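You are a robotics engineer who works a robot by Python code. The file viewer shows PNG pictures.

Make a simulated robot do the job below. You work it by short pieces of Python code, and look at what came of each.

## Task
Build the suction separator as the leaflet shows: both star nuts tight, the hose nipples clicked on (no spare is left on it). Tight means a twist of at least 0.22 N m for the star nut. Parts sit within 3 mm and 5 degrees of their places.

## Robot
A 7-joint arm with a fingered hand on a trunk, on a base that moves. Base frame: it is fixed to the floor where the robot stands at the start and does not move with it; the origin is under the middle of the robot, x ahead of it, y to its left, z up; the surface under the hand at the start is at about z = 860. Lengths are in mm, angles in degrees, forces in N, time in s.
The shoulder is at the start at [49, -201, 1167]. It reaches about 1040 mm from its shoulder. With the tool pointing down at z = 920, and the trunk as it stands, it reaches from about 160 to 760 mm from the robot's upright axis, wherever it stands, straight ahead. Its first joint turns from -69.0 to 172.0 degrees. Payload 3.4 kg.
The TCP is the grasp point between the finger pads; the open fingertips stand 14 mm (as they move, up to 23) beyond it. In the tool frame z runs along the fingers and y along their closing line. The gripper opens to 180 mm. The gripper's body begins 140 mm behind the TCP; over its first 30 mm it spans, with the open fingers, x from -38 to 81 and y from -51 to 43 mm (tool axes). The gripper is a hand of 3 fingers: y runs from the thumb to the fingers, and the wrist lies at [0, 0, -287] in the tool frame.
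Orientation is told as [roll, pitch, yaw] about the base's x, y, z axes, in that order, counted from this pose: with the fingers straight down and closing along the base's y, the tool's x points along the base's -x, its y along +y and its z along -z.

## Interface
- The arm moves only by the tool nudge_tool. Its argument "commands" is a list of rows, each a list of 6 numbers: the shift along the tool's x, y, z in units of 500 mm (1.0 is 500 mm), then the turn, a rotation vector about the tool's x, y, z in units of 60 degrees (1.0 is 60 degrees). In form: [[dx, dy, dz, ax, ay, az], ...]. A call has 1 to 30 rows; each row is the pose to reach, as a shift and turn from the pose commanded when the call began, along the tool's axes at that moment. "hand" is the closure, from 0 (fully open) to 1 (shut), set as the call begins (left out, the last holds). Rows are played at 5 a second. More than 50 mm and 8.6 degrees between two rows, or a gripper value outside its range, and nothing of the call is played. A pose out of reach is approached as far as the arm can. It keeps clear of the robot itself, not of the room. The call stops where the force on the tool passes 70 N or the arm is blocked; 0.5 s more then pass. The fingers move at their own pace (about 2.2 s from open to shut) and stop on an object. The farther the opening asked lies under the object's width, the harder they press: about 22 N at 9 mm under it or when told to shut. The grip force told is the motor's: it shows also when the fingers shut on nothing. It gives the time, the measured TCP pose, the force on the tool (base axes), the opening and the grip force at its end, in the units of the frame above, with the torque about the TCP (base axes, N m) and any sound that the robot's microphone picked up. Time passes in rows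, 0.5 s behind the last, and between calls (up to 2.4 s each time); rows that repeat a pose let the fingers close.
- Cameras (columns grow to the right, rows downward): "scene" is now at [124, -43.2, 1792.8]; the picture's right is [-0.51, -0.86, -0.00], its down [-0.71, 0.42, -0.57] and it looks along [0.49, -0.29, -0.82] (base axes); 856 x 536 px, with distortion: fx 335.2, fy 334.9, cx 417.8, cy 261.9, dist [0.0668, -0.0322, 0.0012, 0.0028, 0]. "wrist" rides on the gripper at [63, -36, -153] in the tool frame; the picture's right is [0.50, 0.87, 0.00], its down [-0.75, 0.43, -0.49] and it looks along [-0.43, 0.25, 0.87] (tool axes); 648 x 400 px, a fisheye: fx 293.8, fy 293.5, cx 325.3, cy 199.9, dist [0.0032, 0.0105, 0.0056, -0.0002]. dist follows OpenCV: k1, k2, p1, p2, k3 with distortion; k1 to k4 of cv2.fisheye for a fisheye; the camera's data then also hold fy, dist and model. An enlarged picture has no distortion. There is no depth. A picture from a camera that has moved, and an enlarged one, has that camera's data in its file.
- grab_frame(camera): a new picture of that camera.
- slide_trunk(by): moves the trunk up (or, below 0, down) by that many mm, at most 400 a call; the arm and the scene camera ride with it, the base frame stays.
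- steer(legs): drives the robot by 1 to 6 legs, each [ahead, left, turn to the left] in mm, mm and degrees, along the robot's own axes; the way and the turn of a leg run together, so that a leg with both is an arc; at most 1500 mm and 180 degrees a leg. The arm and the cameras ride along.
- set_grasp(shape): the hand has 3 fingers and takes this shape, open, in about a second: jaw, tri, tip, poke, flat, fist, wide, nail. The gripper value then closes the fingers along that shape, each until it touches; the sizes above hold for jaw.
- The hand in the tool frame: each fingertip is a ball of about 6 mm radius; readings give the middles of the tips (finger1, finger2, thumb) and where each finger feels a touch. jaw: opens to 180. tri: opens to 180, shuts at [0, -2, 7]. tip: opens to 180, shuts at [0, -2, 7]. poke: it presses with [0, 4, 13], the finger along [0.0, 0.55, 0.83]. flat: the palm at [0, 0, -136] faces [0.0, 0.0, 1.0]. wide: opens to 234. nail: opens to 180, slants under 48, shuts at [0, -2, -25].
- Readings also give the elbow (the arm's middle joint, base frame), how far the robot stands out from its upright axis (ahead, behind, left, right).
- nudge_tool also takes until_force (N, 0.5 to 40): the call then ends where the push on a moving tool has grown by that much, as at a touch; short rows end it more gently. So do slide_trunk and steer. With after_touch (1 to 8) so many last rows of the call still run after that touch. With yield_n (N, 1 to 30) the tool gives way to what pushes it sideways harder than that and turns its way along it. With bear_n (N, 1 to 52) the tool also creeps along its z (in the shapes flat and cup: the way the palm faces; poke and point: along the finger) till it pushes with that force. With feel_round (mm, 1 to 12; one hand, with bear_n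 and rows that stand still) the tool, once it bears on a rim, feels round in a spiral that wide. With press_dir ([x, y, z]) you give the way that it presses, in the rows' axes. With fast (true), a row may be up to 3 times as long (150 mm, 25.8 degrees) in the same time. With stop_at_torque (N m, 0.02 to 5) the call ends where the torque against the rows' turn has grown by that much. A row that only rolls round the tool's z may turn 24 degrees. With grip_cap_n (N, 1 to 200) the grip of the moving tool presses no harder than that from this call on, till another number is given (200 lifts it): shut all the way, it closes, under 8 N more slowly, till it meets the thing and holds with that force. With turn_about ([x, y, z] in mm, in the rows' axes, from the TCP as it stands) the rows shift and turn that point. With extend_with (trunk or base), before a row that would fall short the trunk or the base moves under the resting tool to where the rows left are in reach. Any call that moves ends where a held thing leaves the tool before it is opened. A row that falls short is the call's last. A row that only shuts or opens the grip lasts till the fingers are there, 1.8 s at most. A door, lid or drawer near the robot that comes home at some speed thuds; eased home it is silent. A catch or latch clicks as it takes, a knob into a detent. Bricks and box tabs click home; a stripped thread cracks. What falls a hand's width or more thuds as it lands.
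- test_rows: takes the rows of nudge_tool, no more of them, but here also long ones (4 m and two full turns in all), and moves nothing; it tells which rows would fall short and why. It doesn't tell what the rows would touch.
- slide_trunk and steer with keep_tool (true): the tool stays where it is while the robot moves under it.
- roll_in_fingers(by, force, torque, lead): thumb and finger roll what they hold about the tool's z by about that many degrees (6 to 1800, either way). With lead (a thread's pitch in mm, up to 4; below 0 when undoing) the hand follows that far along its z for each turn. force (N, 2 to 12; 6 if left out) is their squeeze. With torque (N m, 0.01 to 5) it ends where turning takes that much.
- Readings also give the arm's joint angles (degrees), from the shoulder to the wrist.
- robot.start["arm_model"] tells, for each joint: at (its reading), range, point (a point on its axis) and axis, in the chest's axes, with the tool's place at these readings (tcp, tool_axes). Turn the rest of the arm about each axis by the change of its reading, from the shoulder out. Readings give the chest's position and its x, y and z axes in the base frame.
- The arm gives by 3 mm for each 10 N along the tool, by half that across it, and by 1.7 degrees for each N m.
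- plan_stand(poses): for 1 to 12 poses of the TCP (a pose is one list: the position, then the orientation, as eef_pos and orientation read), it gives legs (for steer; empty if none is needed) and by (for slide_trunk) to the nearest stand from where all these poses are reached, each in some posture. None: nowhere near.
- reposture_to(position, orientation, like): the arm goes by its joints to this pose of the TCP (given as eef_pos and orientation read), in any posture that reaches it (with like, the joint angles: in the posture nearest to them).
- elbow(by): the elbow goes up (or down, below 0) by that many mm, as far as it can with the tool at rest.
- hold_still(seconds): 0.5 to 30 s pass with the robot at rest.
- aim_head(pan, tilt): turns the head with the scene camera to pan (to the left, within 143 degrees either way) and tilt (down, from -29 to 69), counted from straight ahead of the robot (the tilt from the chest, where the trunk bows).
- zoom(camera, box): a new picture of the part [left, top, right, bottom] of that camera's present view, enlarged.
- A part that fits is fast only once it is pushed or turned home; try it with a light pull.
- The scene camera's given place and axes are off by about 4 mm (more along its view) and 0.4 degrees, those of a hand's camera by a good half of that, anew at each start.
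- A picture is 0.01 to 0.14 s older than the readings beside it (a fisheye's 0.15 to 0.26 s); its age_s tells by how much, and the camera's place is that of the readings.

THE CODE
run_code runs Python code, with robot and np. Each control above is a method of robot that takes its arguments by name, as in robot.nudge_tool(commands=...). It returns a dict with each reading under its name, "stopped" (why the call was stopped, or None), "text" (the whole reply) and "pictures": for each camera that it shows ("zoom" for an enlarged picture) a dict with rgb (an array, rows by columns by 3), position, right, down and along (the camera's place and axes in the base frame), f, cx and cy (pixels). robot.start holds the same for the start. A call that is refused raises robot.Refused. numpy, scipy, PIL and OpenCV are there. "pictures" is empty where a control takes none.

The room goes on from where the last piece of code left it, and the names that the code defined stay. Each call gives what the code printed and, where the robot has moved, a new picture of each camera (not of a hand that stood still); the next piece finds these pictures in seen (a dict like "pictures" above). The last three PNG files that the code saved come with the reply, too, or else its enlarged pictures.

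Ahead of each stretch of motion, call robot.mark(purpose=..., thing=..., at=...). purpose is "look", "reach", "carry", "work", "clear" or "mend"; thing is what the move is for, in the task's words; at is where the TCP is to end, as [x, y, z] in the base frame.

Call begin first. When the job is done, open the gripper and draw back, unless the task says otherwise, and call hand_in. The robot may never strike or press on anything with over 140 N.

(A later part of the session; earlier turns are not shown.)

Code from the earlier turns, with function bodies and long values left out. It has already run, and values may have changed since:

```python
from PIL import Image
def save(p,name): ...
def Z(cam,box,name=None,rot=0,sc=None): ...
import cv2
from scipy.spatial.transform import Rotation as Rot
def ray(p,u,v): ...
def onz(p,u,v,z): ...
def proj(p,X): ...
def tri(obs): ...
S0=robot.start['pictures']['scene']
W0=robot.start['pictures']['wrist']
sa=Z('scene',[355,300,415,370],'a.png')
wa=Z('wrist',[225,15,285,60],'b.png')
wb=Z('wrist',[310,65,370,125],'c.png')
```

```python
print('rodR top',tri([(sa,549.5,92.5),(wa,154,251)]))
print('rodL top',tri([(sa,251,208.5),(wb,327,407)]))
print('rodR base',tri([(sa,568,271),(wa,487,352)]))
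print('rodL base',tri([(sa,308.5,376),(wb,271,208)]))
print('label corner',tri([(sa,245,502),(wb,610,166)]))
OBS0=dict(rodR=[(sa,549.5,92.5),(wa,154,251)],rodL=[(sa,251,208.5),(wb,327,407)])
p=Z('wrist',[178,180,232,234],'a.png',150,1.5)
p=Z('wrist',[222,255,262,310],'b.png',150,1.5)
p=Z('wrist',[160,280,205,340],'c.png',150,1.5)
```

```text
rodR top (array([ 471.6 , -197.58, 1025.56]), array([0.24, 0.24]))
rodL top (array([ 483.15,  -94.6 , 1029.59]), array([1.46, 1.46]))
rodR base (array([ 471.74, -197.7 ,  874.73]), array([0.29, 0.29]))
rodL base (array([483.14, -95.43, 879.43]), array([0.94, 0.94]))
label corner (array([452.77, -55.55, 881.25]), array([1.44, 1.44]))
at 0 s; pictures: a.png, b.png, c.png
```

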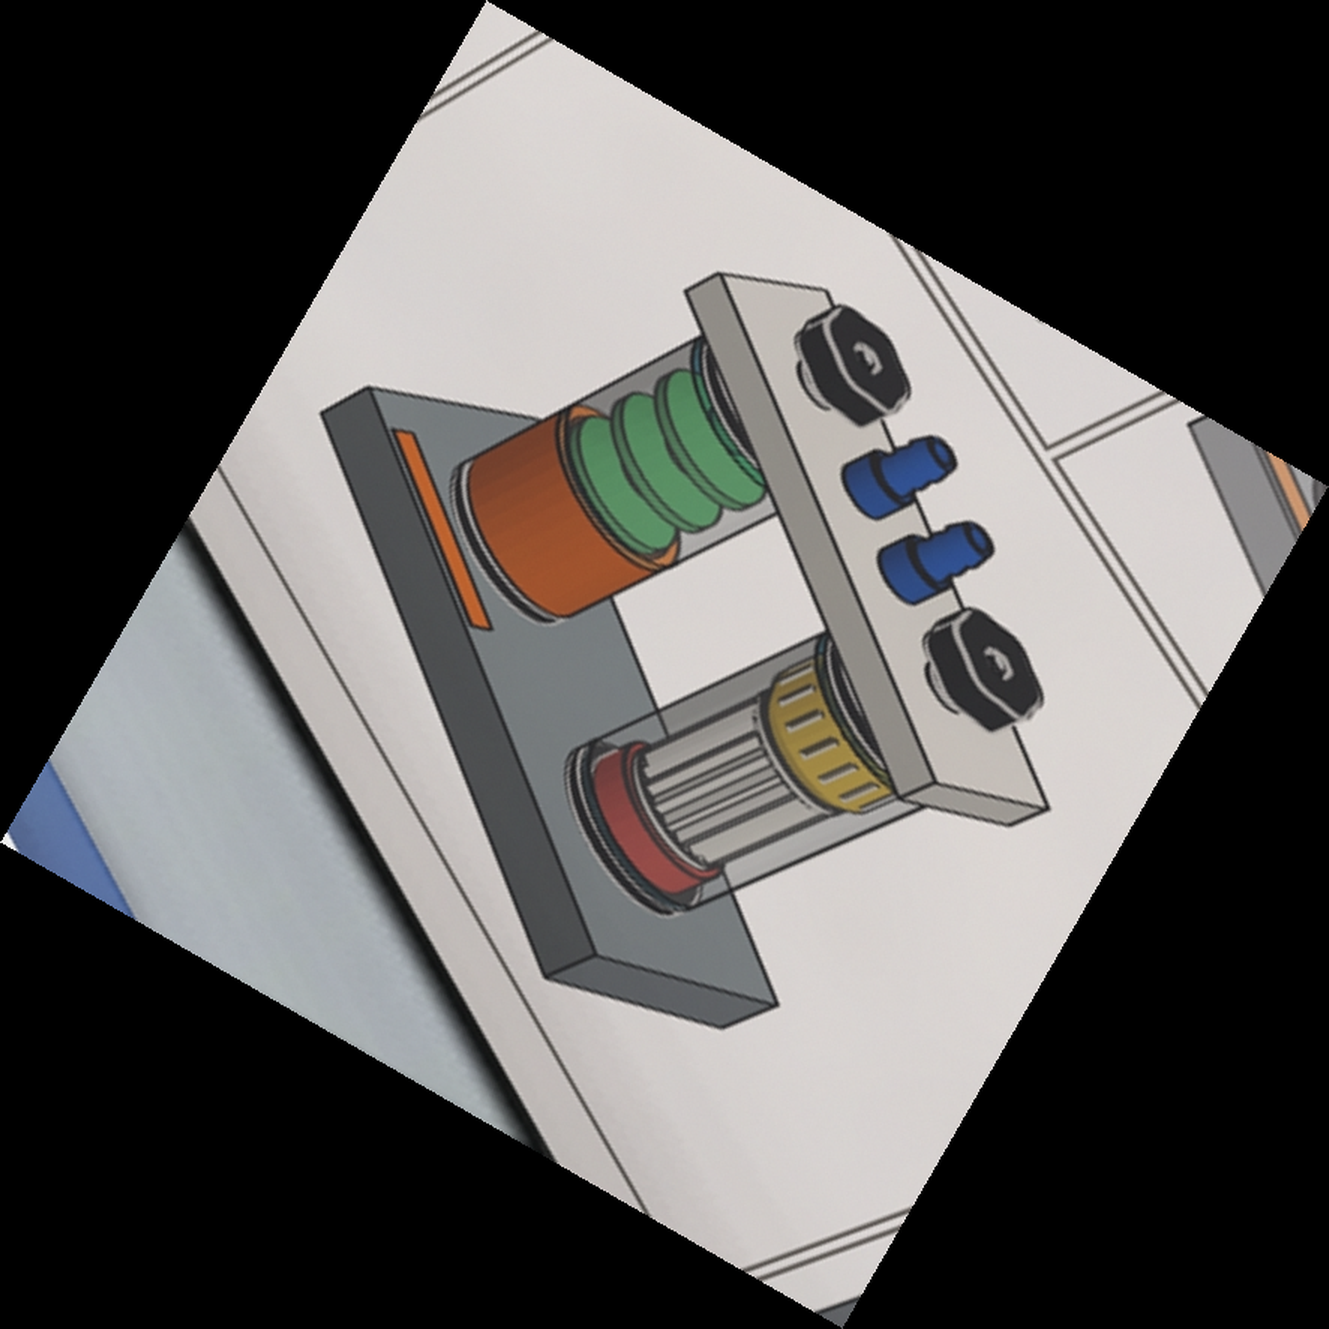

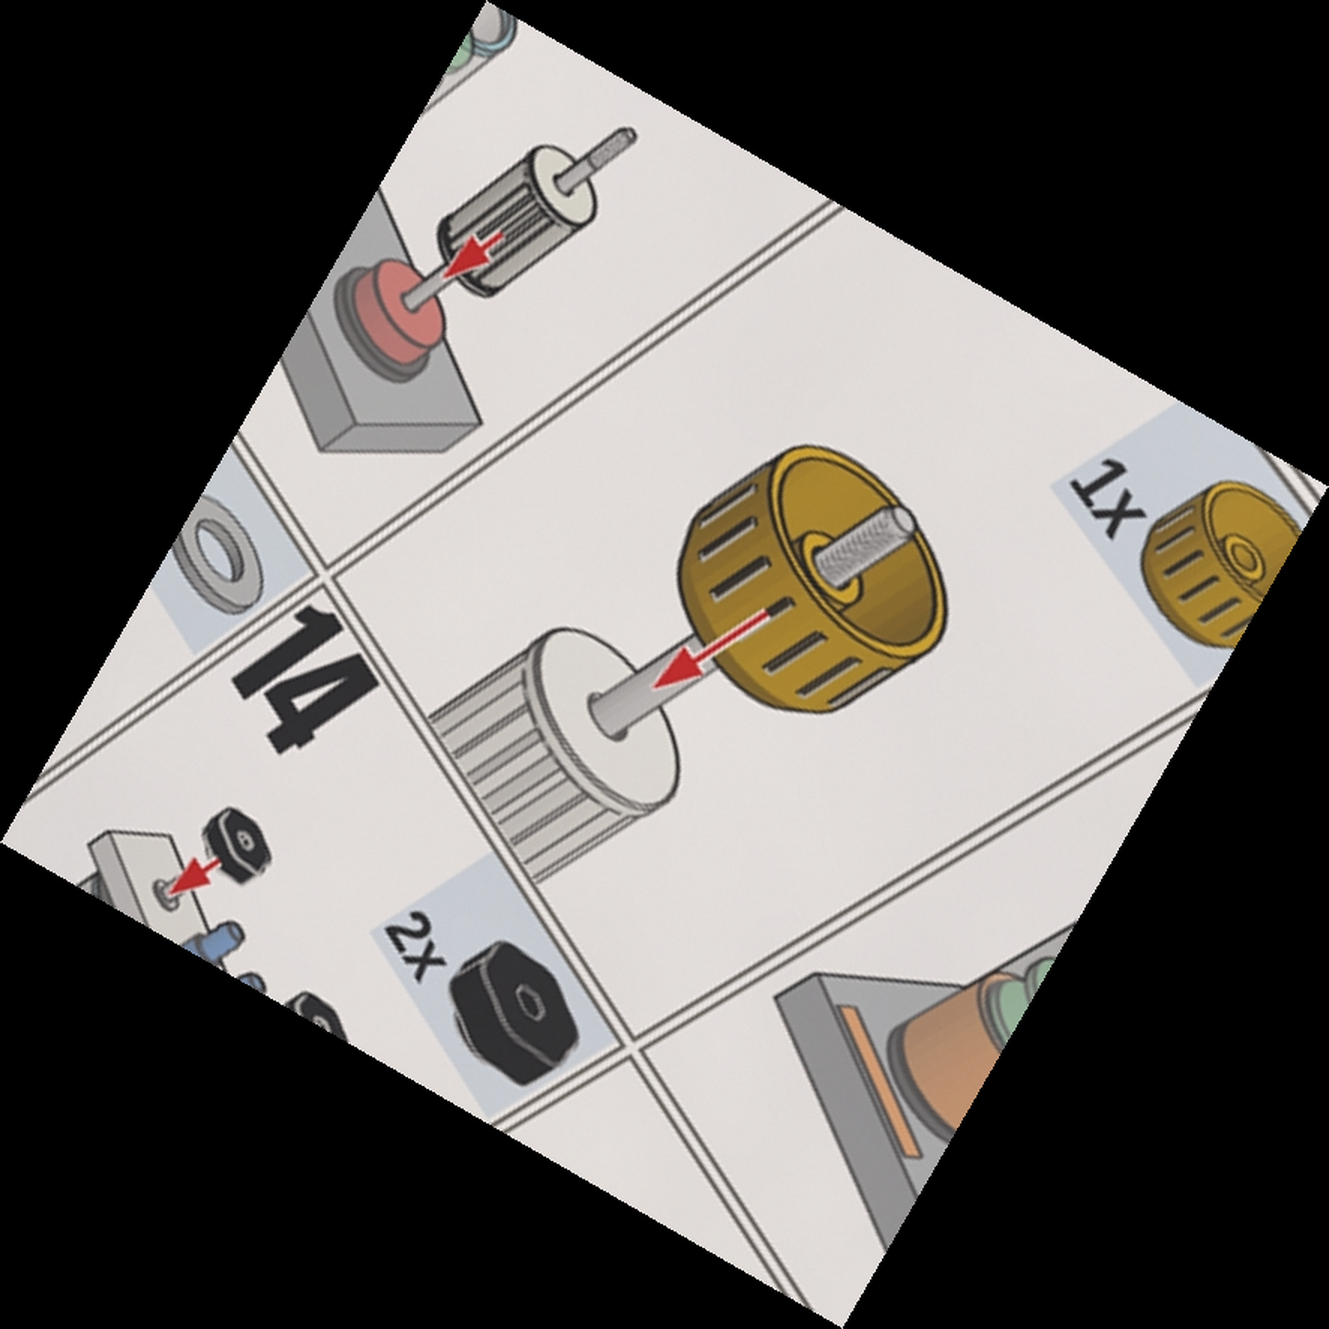

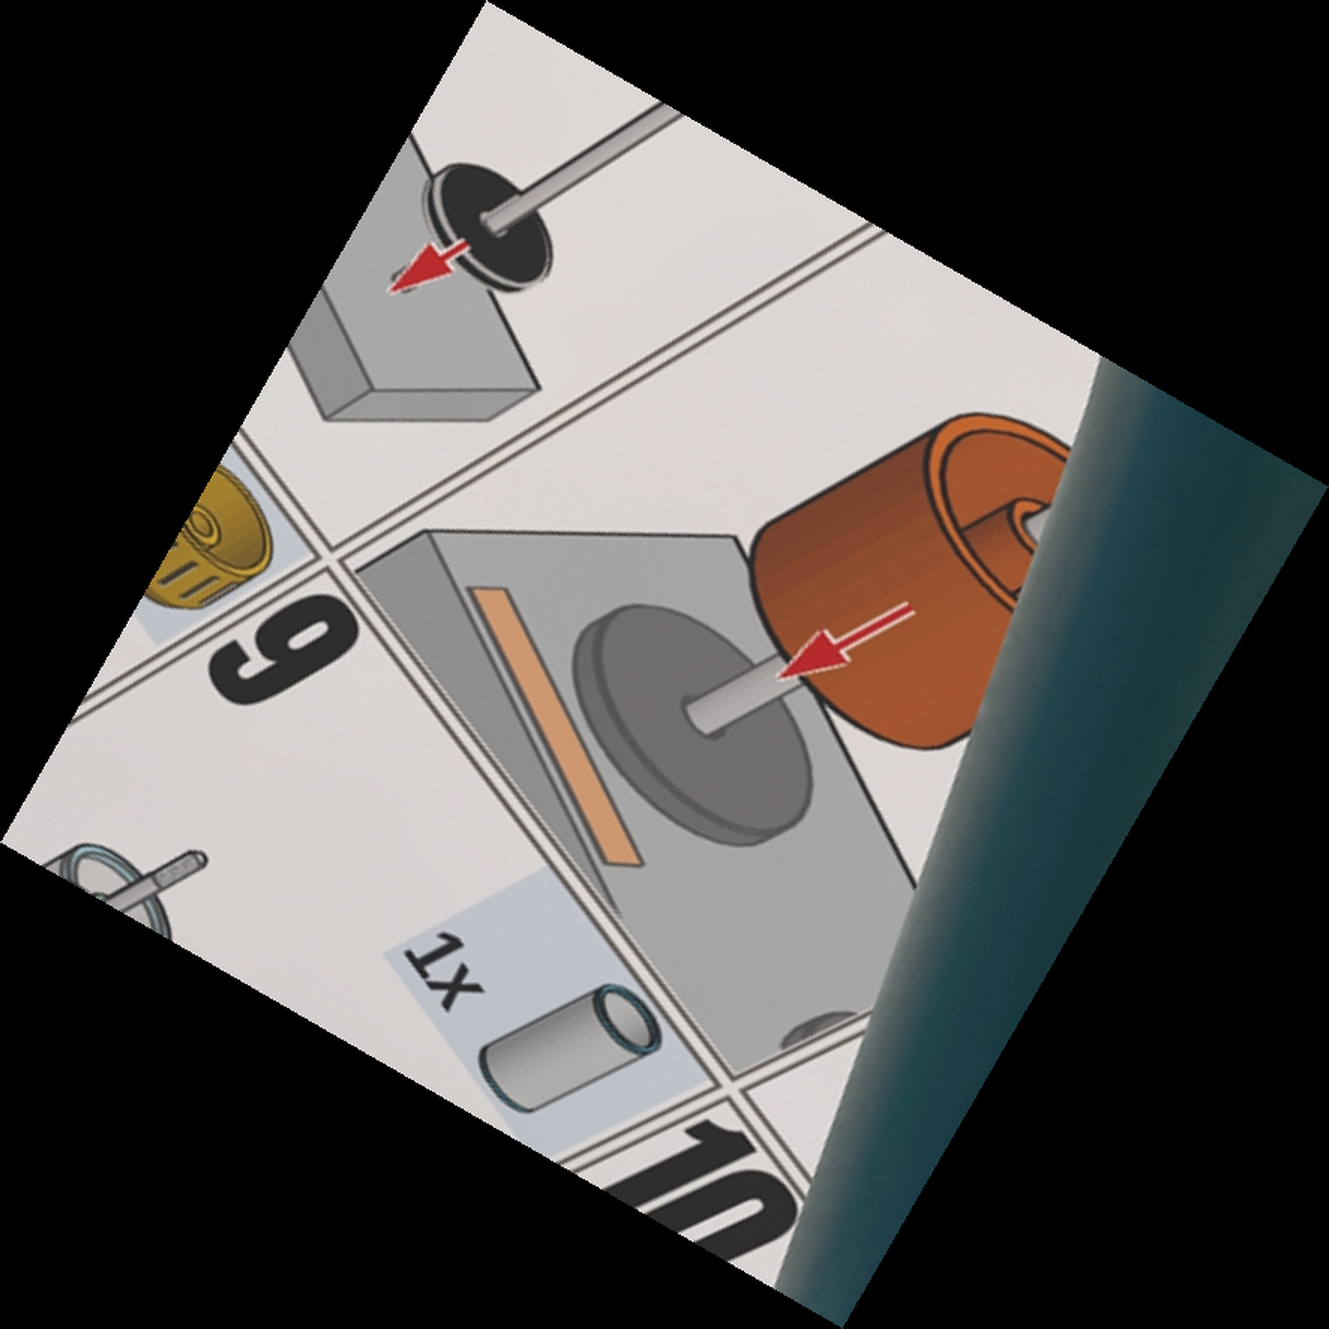

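```python
R0=np.diag([-1.,1,-1])
def Rof(o): return Rot.from_euler('xyz',o,degrees=True).as_matrix()@R0
def ori(R): return Rot.from_matrix(R@R0.T).as_euler('xyz',degrees=True)
st=robot.start
Rt=Rof(st['orientation']); Pt=np.array(st['eef_pos'])
print(Rt.T@(W0['position']-Pt), [Rt.T@W0[k] for k in ('right','down','along')])
tips=np.array(st['fingertips'])@Rt.T+Pt
from PIL import ImageDraw
def mark_pts(p,X,name,r_mm=None,sc=1):
    im=Image.fromarray(p['rgb']).resize((int(p['rgb'].shape[1]*sc),int(p['rgb'].shape[0]*sc)),Image.LANCZOS); d=ImageDraw.Draw(im)
    X=np.atleast_2d(X)
    for x,(u,v) in zip(X,proj(p,X)):
        u=(u+.5)*sc-.5;v=(v+.5)*sc-.5
        d.line([u-5,v,u+5,v],fill='red');d.line([u,v-5,u,v+5],fill='red')
        if r_mm:
            r=r_mm*p['f']/((x-p['position'])@p['along'])*sc; d.ellipse([u-r,v-r,u+r,v+r],outline='yellow')
    im.save(name)
p=Z('wrist',[280,265,360,345]); mark_pts(p,tips,'a.png',6)
p=Z('wrist',[440,60,540,160]); mark_pts(p,tips,'b.png',6)
p=Z('scene',[300,260,400,360]); mark_pts(p,tips,'c.png',6)
```

```text
[  61.63  -37.7  -151.09] [array([0.5 , 0.87, 0.  ]), array([-0.75,  0.43, -0.49]), array([-0.43,  0.25,  0.87])]
at 0 s; pictures: a.png, b.png, c.png
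```

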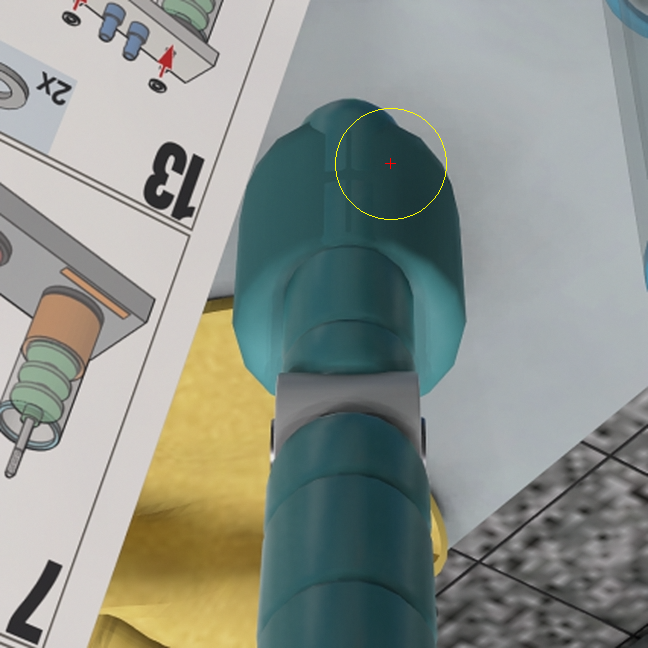

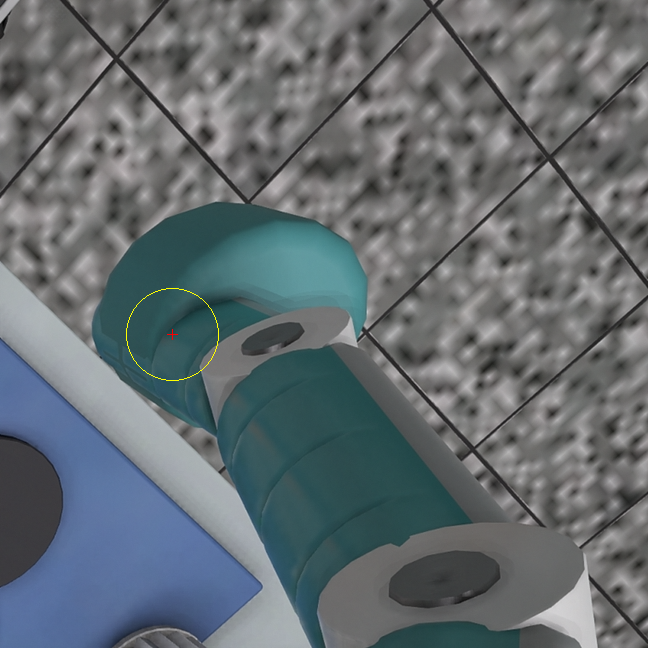

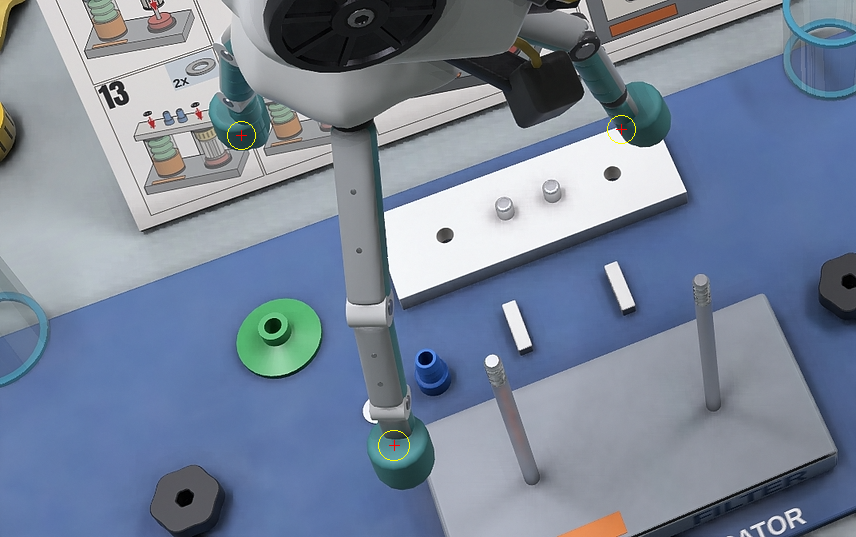

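```python
from scipy.optimize import least_squares
from scipy.ndimage import map_coordinates, gaussian_filter
def camnow(cam):
    return robot.grab_frame(camera=cam)['pictures'][cam]
def Zat(cam,X,half,base=None):
    # zoom around 3D point with half-size in mm
    b=base if base is not None else camnow(cam)
    X=np.array(X,float)
    d=X-b['position']; d/=np.linalg.norm(d)
    e1=np.cross(d,b['down']);e1/=np.linalg.norm(e1);e2=np.cross(d,e1)
    uv=proj(b,[X+half*e1,X-half*e1,X+half*e2,X-half*e2]); c=proj(b,X)[0]
    h=max(np.abs(uv-c).max(),8)
    H,W=b['rgb'].shape[:2]
    box=[max(0,c[0]-h),max(0,c[1]-h),min(W,c[0]+h+1),min(H,c[1]+h+1)]
    return Z(cam,box)
def circ(C,r,n=72,a0=0,a1=360,R=np.eye(3)):
    a=np.radians(np.linspace(a0,a1,n,endpoint=False))
    return np.array(C,float)+r*(np.outer(np.cos(a),R[:,0])+np.outer(np.sin(a),R[:,1]))
def overlay(p,curves=(),pts=(),sc=1,color='red'):
    im=Image.fromarray(p['rgb'])
    if sc!=1: im=im.resize((int(im.width*sc),int(im.height*sc)),Image.LANCZOS)
    d=ImageDraw.Draw(im)
    for c in curves:
        for u,v in (proj(p,c)+.5)*sc-.5: d.ellipse([u-1,v-1,u+1,v+1],fill=color)
    for x in pts:
        u,v=(proj(p,x)[0]+.5)*sc-.5; d.line([u-6,v,u+6,v],fill='yellow');d.line([u,v-6,u,v+6],fill='yellow')
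    return im
def sheet(ims,name,cols=3,h=None):
    ims=[Image.fromarray(i['rgb']) if isinstance(i,dict) else i for i in ims]
    if h: ims=[i.resize((int(i.width*h/i.height),h),Image.LANCZOS) for i in ims]
    w=max(i.width for i in ims);hh=max(i.height for i in ims);rows=(len(ims)+cols-1)//cols
    S=Image.new('RGB',(w*min(cols,len(ims)),hh*rows))
    for k,i in enumerate(ims): S.paste(i,((k%cols)*w,(k//cols)*hh))
    S.save(name)
guess=dict(g1=(477,75,865),g2=(467,2,865),g3=(425,-455,865),red=(425,-355,870),nutR=(497,-299,872),nutL=(565,64,872),cone1=(634,-10,868),cone2=(636,190,868),filt=(485,178,895),yel=(849,100,875),org=(756,-667,890),tubeT=(716,126,910),tubeS=(636,-371,890),washR=(381,-311,863),washL=(570,-40,863),nip1=(569,-75,875),nip2=(607,-491,875),g4=(552,-572,865),cone3=(383,-644,868))
SZ={k:Zat('scene',v,70,S0) for k,v in guess.items()}
def crop_center(p):
    a=p['rgb'];H,W=a.shape[:2];return Image.fromarray(a[:,(W-H)//2:(W+H)//2])
ks=list(guess)
sheet([crop_center(SZ[k]) for k in ks[:9]],'a.png',3)
sheet([crop_center(SZ[k]) for k in ks[9:18]],'b.png',3)
```

```text
at 0 s; pictures: a.png, b.png
```

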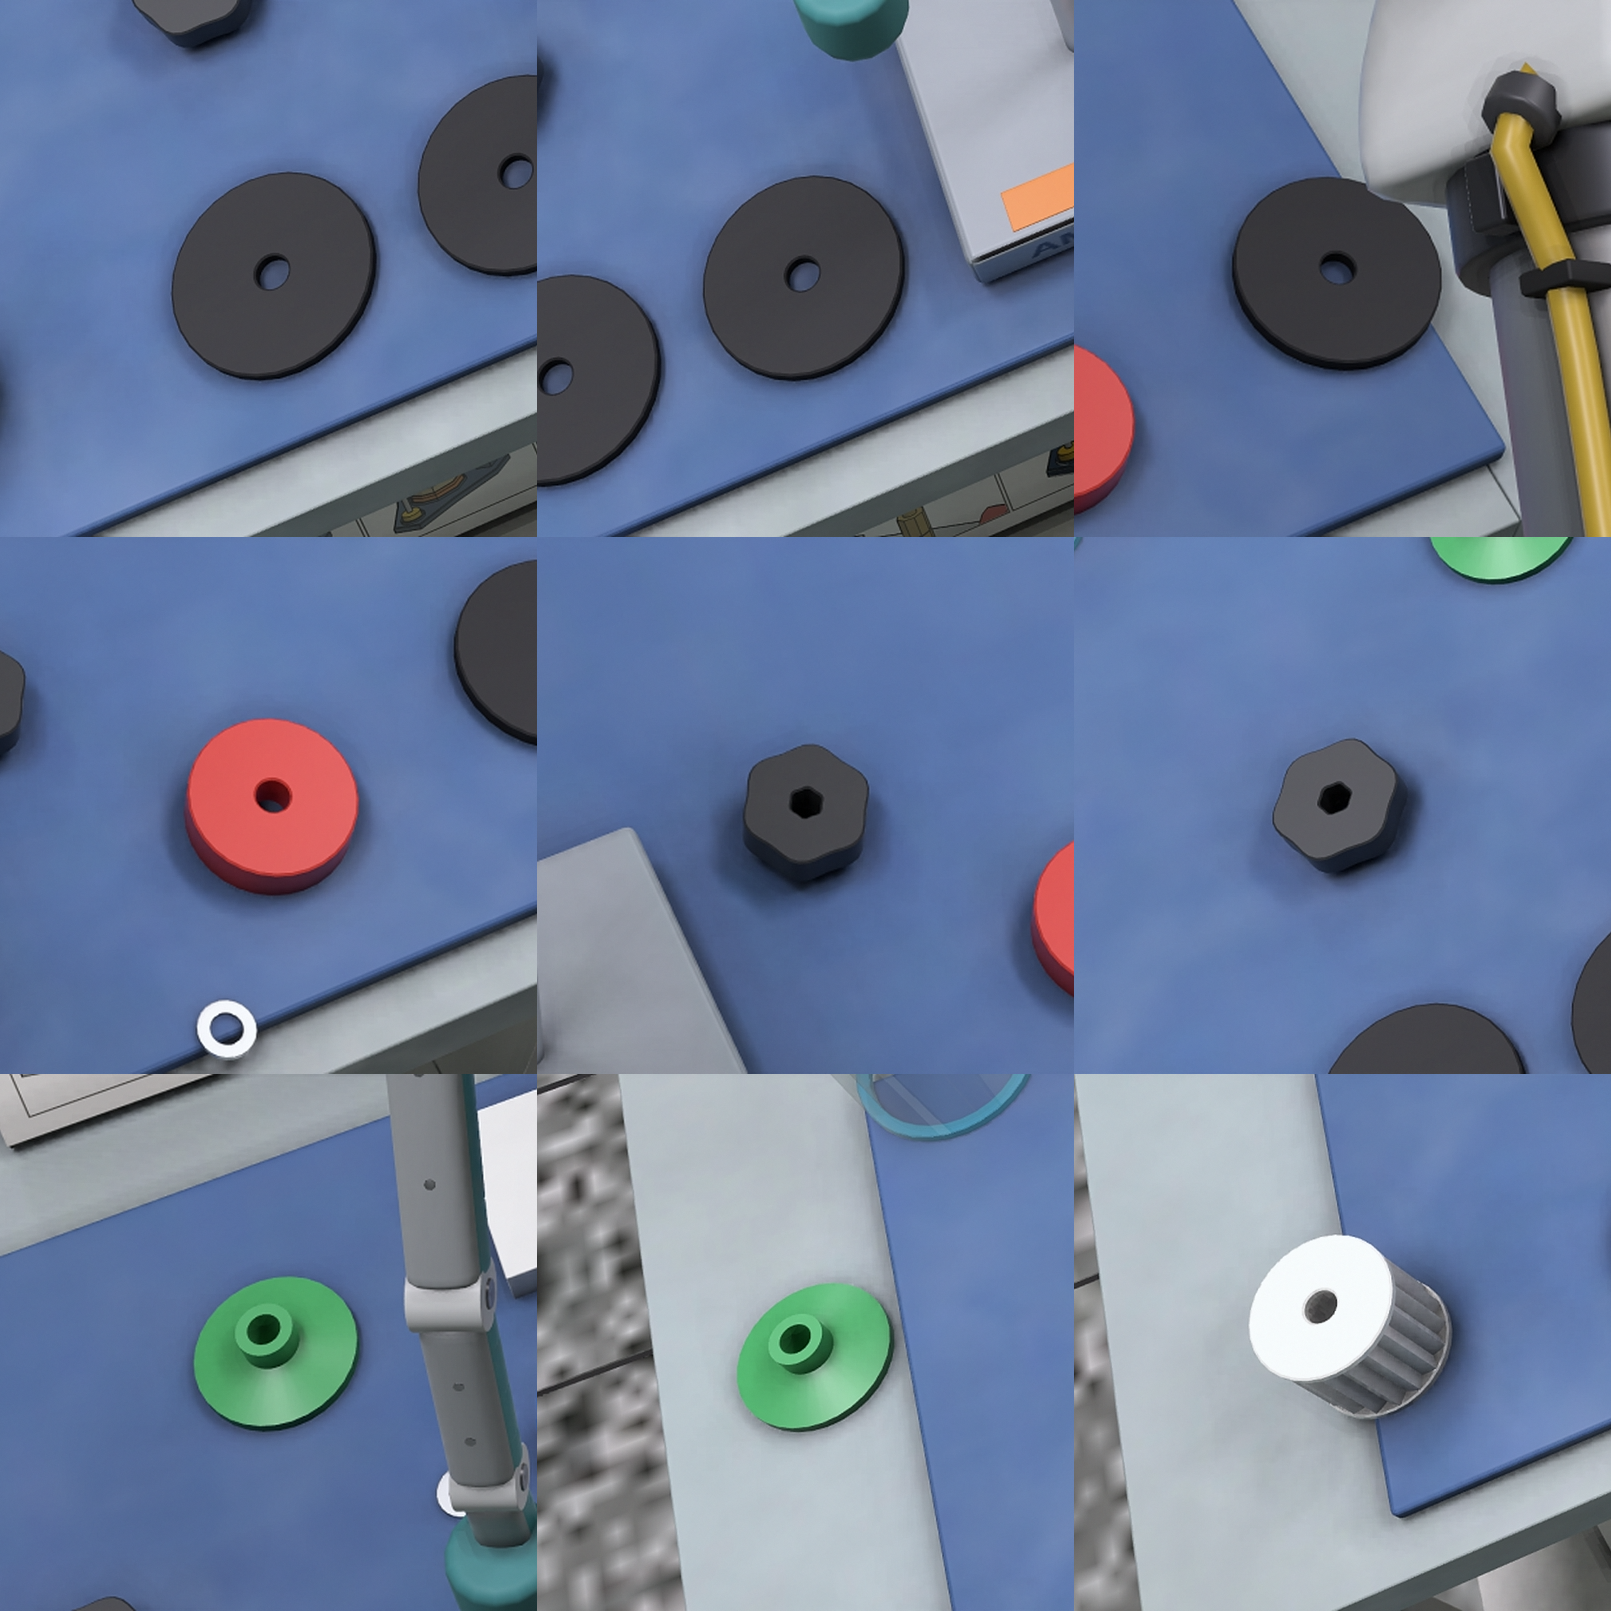

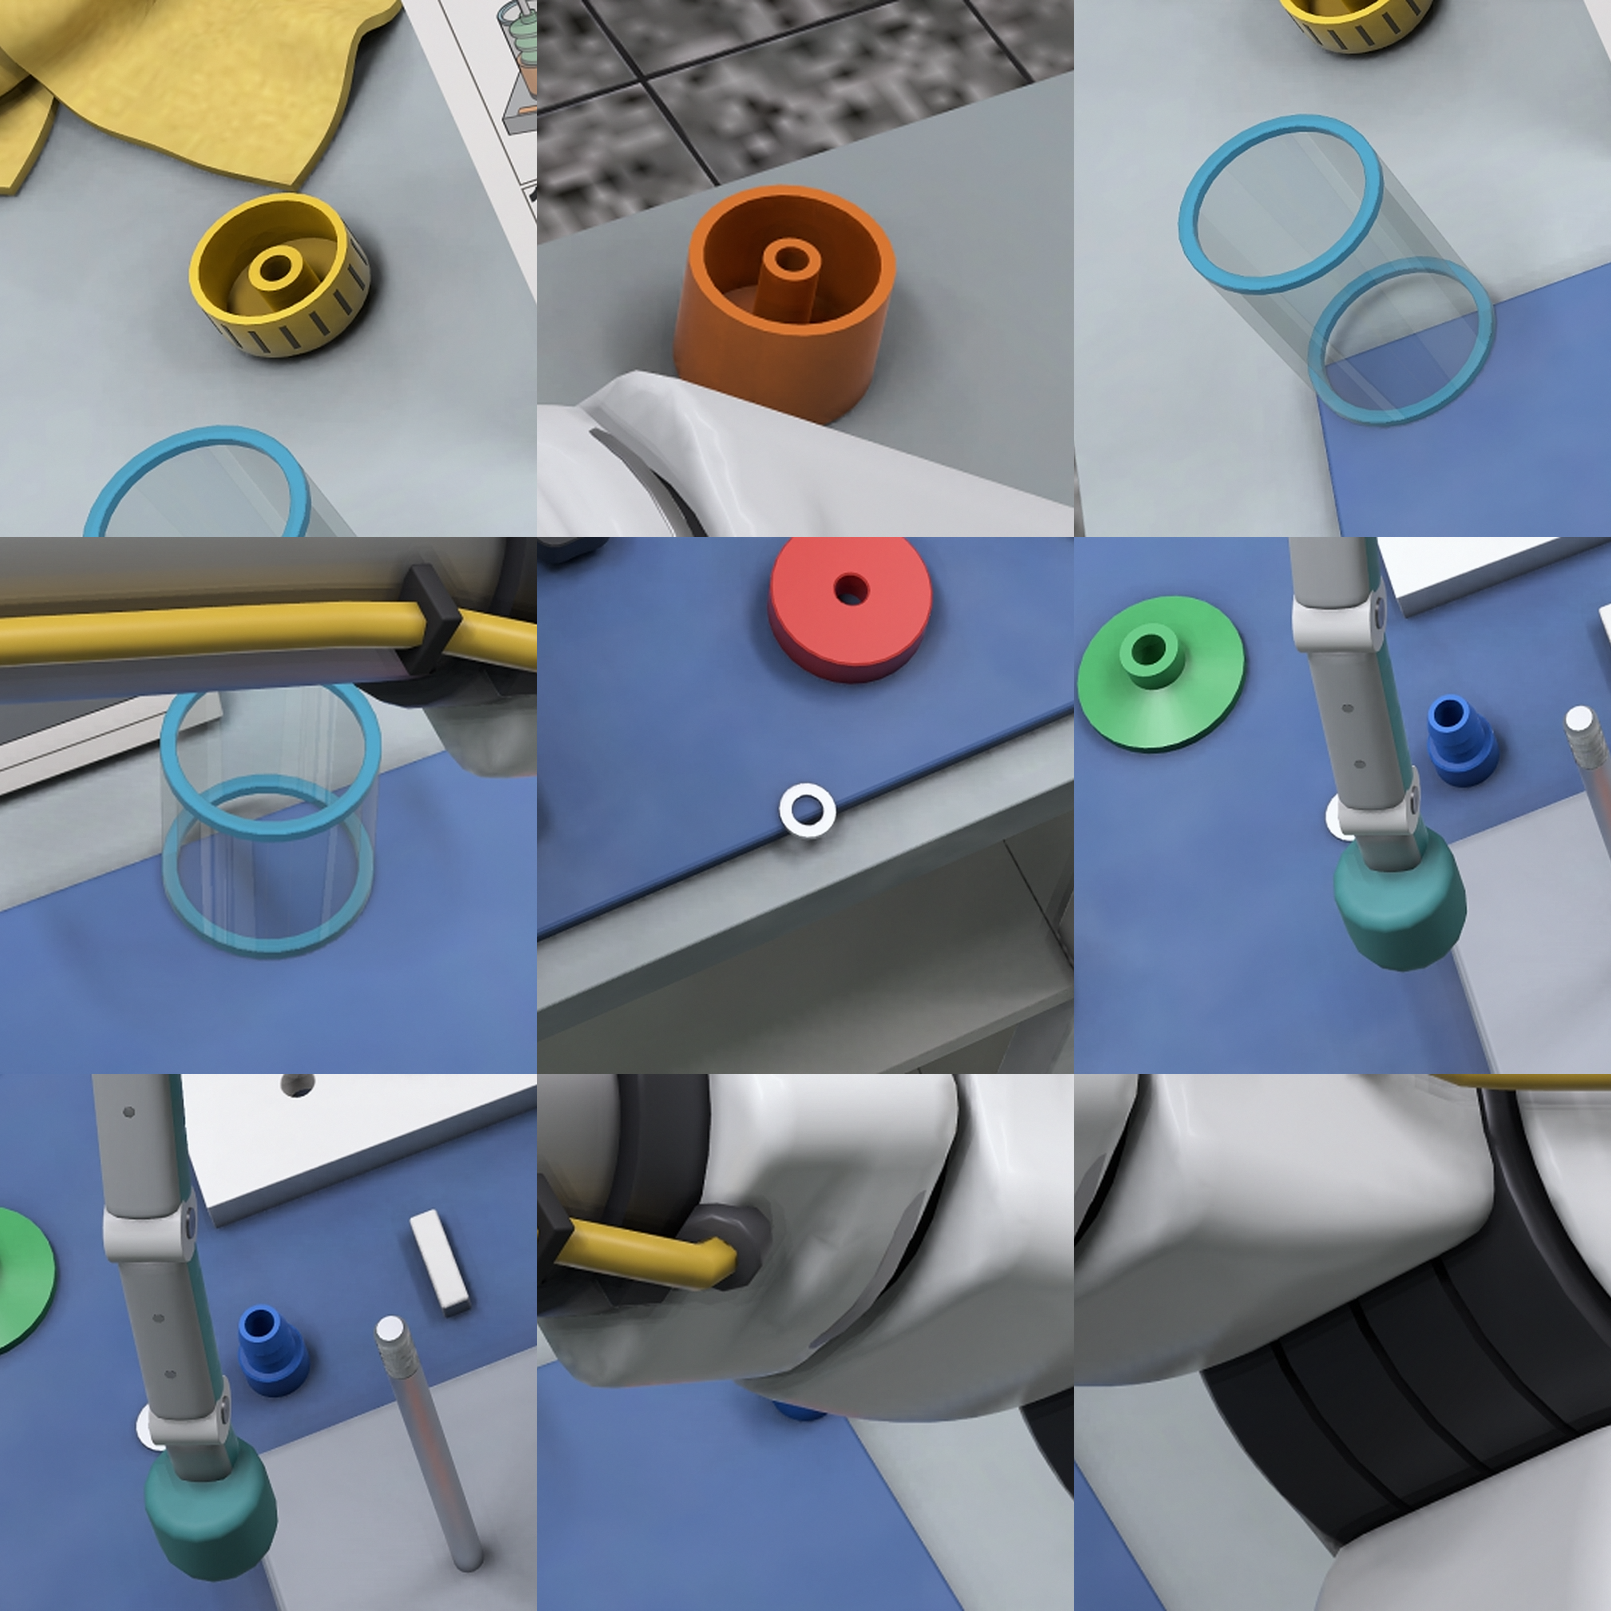

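```python
def edges(p,C,r,w,n=90,R=np.eye(3),arc=None,pol=0):
    img=p.get('_g')
    if img is None:
        img=gaussian_filter(p['rgb'].astype(float),(1,1,0)); p['_g']=img
    P=proj(p,circ(C,r,n,R=R)); Q=proj(p,circ(C,r*1.01,n,R=R))
    T=np.roll(P,-1,0)-np.roll(P,1,0); N=np.stack([T[:,1],-T[:,0]],1); N/=np.linalg.norm(N,axis=1)[:,None]
    N*=np.sign(((Q-P)*N).sum(1))[:,None]
    s=np.arange(-w,w+.01,.5); out=[]
    H,W=img.shape[:2]
    for i in range(n):
        if arc is not None:
            a=(360*i/n-arc[0])%360
            if a>(arc[1]-arc[0])%360: continue
        pts=P[i]+np.outer(s,N[i])
        if pts.min()<1 or pts[:,0].max()>W-2 or pts[:,1].max()>H-2: continue
        v=np.stack([map_coordinates(img[:,:,c],[pts[:,1],pts[:,0]],order=1) for c in range(3)],1)
        dv=np.gradient(v,axis=0)
        g=np.linalg.norm(dv,axis=1) if pol==0 else np.maximum(pol*dv.sum(1),0)/1.7
        k=np.argmax(g*(1-0.3*(s/w)**2))
        if k==0 or k==len(s)-1 or g[k]<0.8: continue
        den=g[k-1]-2*g[k]+g[k+1]; off=0.5*(g[k-1]-g[k+1])/den if den<0 else 0
        out.append(P[i]+(s[k]+np.clip(off,-1,1)*.5)*N[i])
    return np.array(out)
def rays(p,uv):
    if p.get('model'): return np.array([ray(p,*q) for q in uv])
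    d=np.outer((uv[:,0]-p['cx'])/p['f'],p['right'])+np.outer((uv[:,1]-p['cy'])/p['f'],p['down'])+p['along']
    return d
def fitc(p,C,r,ws=(20,10,5,3),fix='z',arc=None,pol=0,R=np.eye(3),ret=False):
    C=np.array(C,float)
    for w in ws:
        e=edges(p,C,r,w,arc=arc,pol=pol,R=R)
        d=rays(p,e); o=p['position']
        def unpack(x):
            if fix=='z': return C+R@np.array([x[0],x[1],0]),r+x[2]
            if fix=='r': return C+x,r
            return C+R@np.array([x[0],x[1],0]),r
        def res(x):
            c,rr=unpack(x); t=((c-o)@R[:,2])/(d@R[:,2]); X=o+d*t[:,None]
            return np.linalg.norm(X-c,axis=1)-rr
        mmpp=np.linalg.norm(C-o)/p['f']
        s=least_squares(res,np.zeros(3),loss='cauchy',f_scale=mmpp*max(w/6,.5))
        C,r=unpack(s.x)
    q=np.mean(np.abs(s.fun)<1.2*mmpp)
    return C,r,q
ims=[]
spec=dict(g1=((272,273),866,29),g2=((265,273),866,29),g3=((264,268),866,29),red=((272,259),876,24),cone1=((189,256),882,8),filt=((247,233),930,22),yel=((270,260),885,24),org=((254,260),905,29),tubeT=((206,203),975,29),tubeS=((271,205),925,29),washR=((270,273),864,8))
FS={}
for k,(uv,z,r) in spec.items():
    p=SZ[k]; C=onz(p,uv[0]+160,uv[1],z)
    if k=='cone1': C=onz(p,264+160,254,z)
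    C,r,q=fitc(p,C,r,ws=(14,8,4,3) if r>10 else (6,4,3)); FS[k]=(C,r); print(k,C,round(r,2),round(q,2))
    im=overlay(p,[circ(C,r)],[C]); ims.append(im.crop((260,100,600,440)))
sheet(ims,'a.png',4)
```

```text
g1 [473.92  74.74 866.  ] 29.47 0.79
g2 [464.8    2.62 866.  ] 29.45 0.8
g3 [ 424.61 -452.72  866.  ] 29.71 0.58
red [ 425.9  -354.97  876.  ] 23.36 0.99
cone1 [631.34 -11.38 882.  ] 8.04 1.0
filt [484.16 172.33 930.  ] 20.28 1.0
yel [843.17  96.44 885.  ] 21.82 0.6
org [ 751.95 -655.65  905.  ] 28.48 1.0
tubeT [701.89 122.59 975.  ] 29.25 0.69
tubeS [ 633.73 -369.44  925.  ] 28.74 0.82
washR [ 380.51 -310.58  864.  ] 7.92 1.0
at 0 s; pictures: a.png
```

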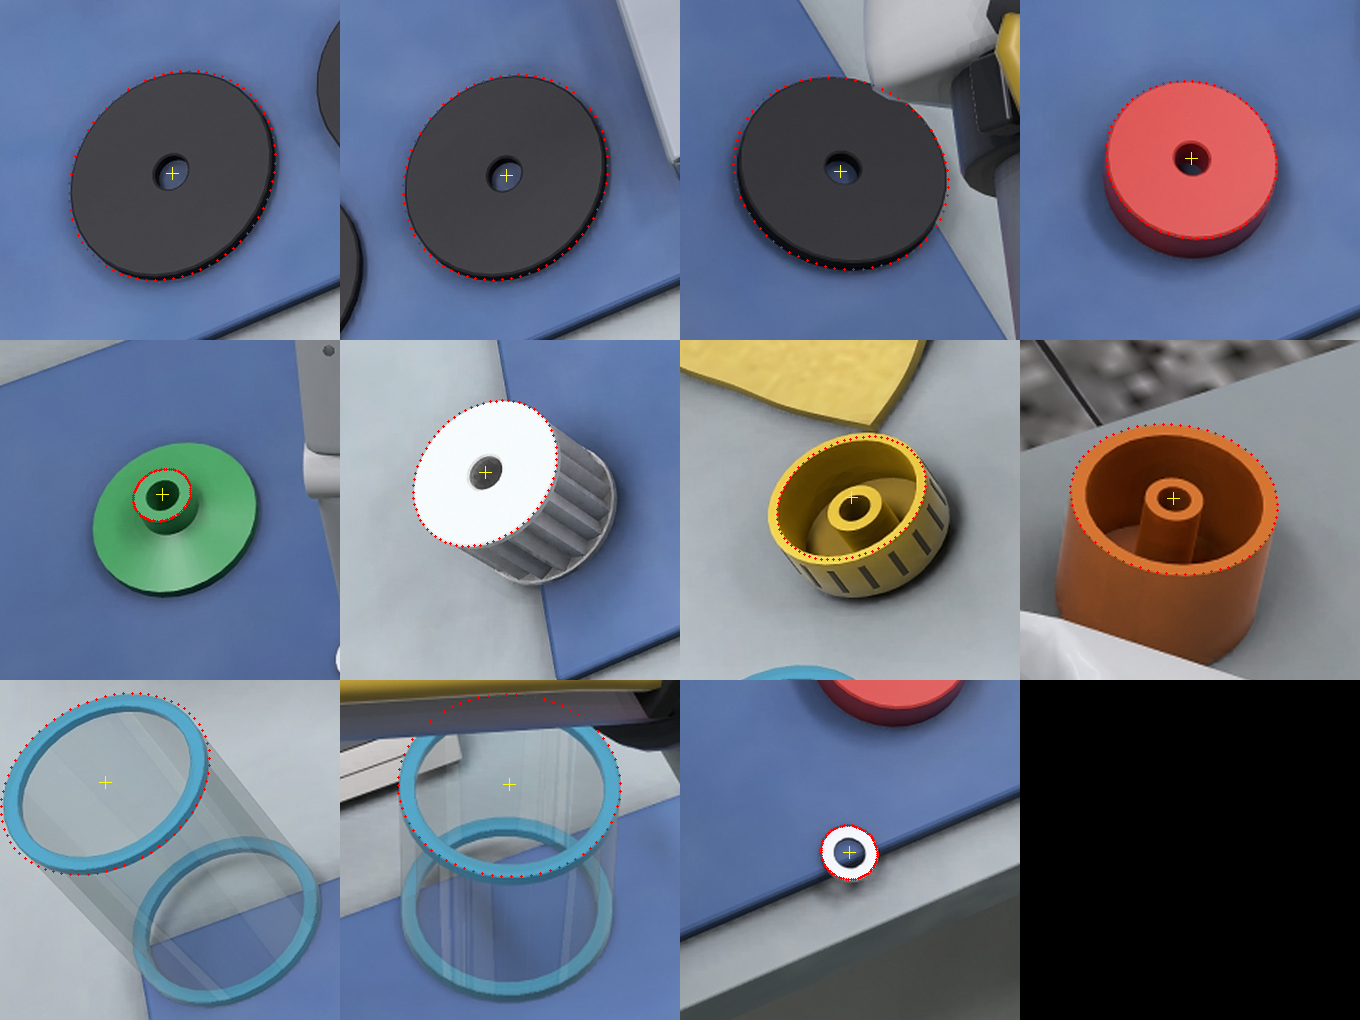

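```python
def ps(poses):
    try:
        r=robot.plan_stand(poses=[list(map(float,p)) for p in poses]); return r['text']
    except robot.Refused as e: return 'REF '+str(e)
far=dict(org=[752,-656,895,0,0,-30],yel=[843,96,875,0,0,-30],tubeT=[702,123,960,0,0,-30],cone2=[636,190,875,0,0,-30],cone3=[383,-644,875,0,0,-30],washR=[380,-310,890,0,0,-30],rodL=[483,-95,1100,0,0,-30],rodR=[472,-198,1140,0,0,-30],g1=[474,75,870,0,0,-60],filt=[484,172,915,0,0,-30])
for k,v in far.items(): print(k,ps([v]))
print('all',ps(list(far.values())))
print('no org',ps([v for k,v in far.items() if k!='org']))
print('no yel',ps([v for k,v in far.items() if k!='yel']))
p=Z('scene',[330,400,530,536],'a.png')
for uv in [(245,443),(500,333),(725,238)]: print(onz(S0,*uv,858))
for uv in [(433,455),(368,505)]: print(onz(S0,*uv,100))
```

```text
org legs: [[75.0, -300.0, 0.0]]
by: -200.0
yel legs: [[150.0, 150.0, 0.0]]
by: -200.0
tubeT legs: [[150.0, 0.0, 0.0]]
by: 0.0
cone2 legs: [[75.0, 75.0, 0.0]]
by: 0.0
cone3 legs: []
by: 0.0
washR legs: []
by: 0.0
rodL legs: []
by: 0.0
rodR legs: []
by: 0.0
g1 legs: []
by: 0.0
filt legs: []
by: 0.0
all legs: [[75.0, -75.0, 0.0], [0.0, 0.0, 15.0]]
by: -200.0
no org legs: [[150.0, 75.0, 0.0]]
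by: -200.0
no yel legs: [[75.0, -75.0, 0.0], [0.0, 0.0, 15.0]]
by: -200.0
[435.59 262.47 858.  ]
[ 340.5  -449.38  858.  ]
[  233.86 -1327.39   858.  ]
[ 225.3  -175.45  100.  ]
[213.72 140.88 100.  ]
at 0 s; pictures: scene, wrist, a.png
```

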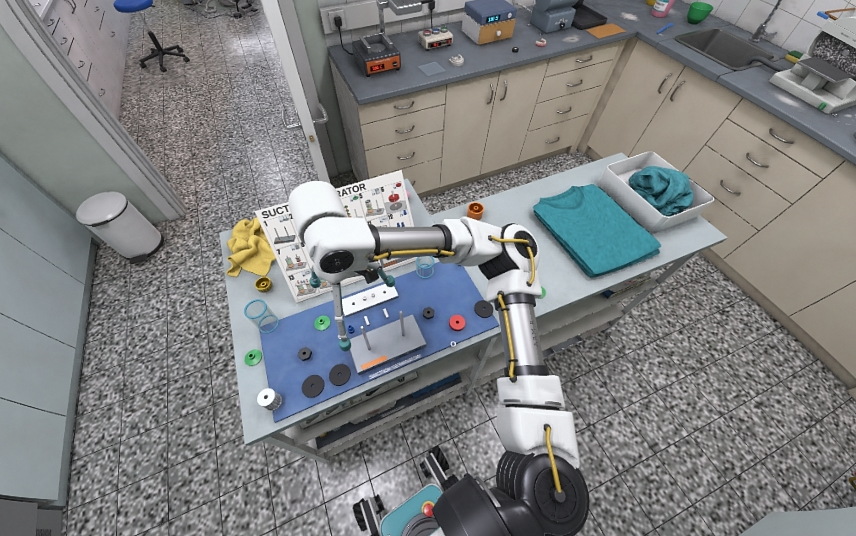

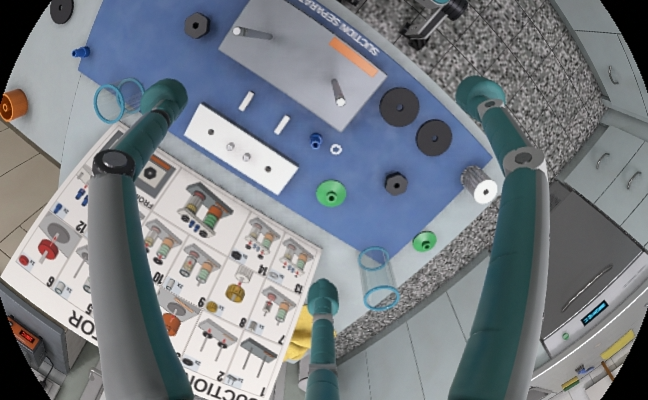

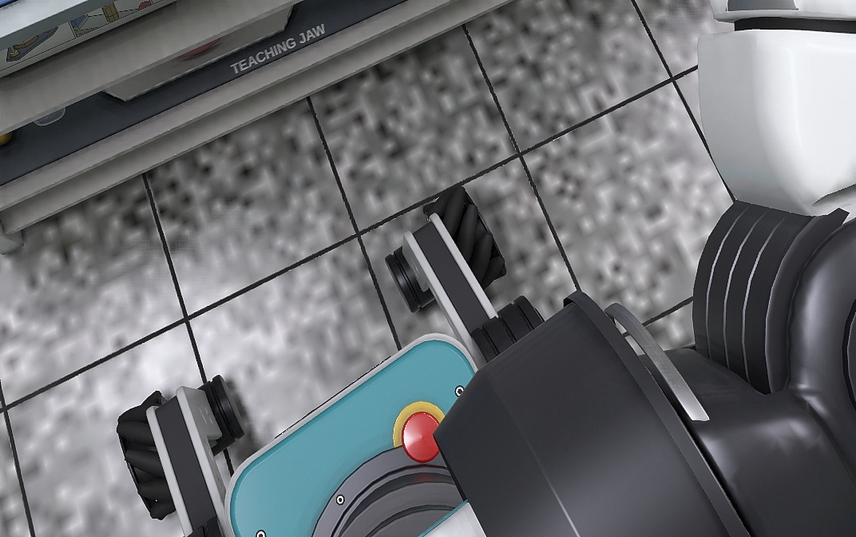

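```python
LM=dict(rodL=([483.1,-95,1027],3.0),rodR=([471.6,-197.6,1027],3.0),washL=([569.5,-40.5,864],8),cone1=([631.3,-11.4,882],8),cone2=([630,187,879],8),filt=([484.2,172.3,930],20.3),nip1=([566,-76,892],6),red=([426,-355,876],23.4),washR=([380.5,-310.6,864],8))
Wn=camnow('wrist'); print({a:b for a,b in Wn.items() if a!='rgb'})
VZ={}
ims=[]
for k,(C,r) in LM.items():
    try:
        p=Zat('wrist',C,max(2.2*r,18),Wn); VZ[k]=p
        ims.append(overlay(p,[circ(C,r)],[C]).resize((432,432)))
    except Exception as e: print(k,e,proj(Wn,C))
sheet(ims,'a.png',4)
```

```text
{'position': array([ 452.2, -127. , 1270.2]), 'right': array([-0.5 ,  0.87,  0.  ]), 'down': array([0.75, 0.43, 0.49]), 'along': array([ 0.43,  0.25, -0.87]), 'f': 293.8, 'cx': 325.3, 'cy': 199.9, 'fy': 293.5, 'dist': array([ 0.  ,  0.01,  0.01, -0.  ]), 'model': 'fisheye', 'age_s': 0.19}
washR -38 is not a number from 0 to 400 [[231.17 -53.22]]
at 0 s; pictures: a.png
```

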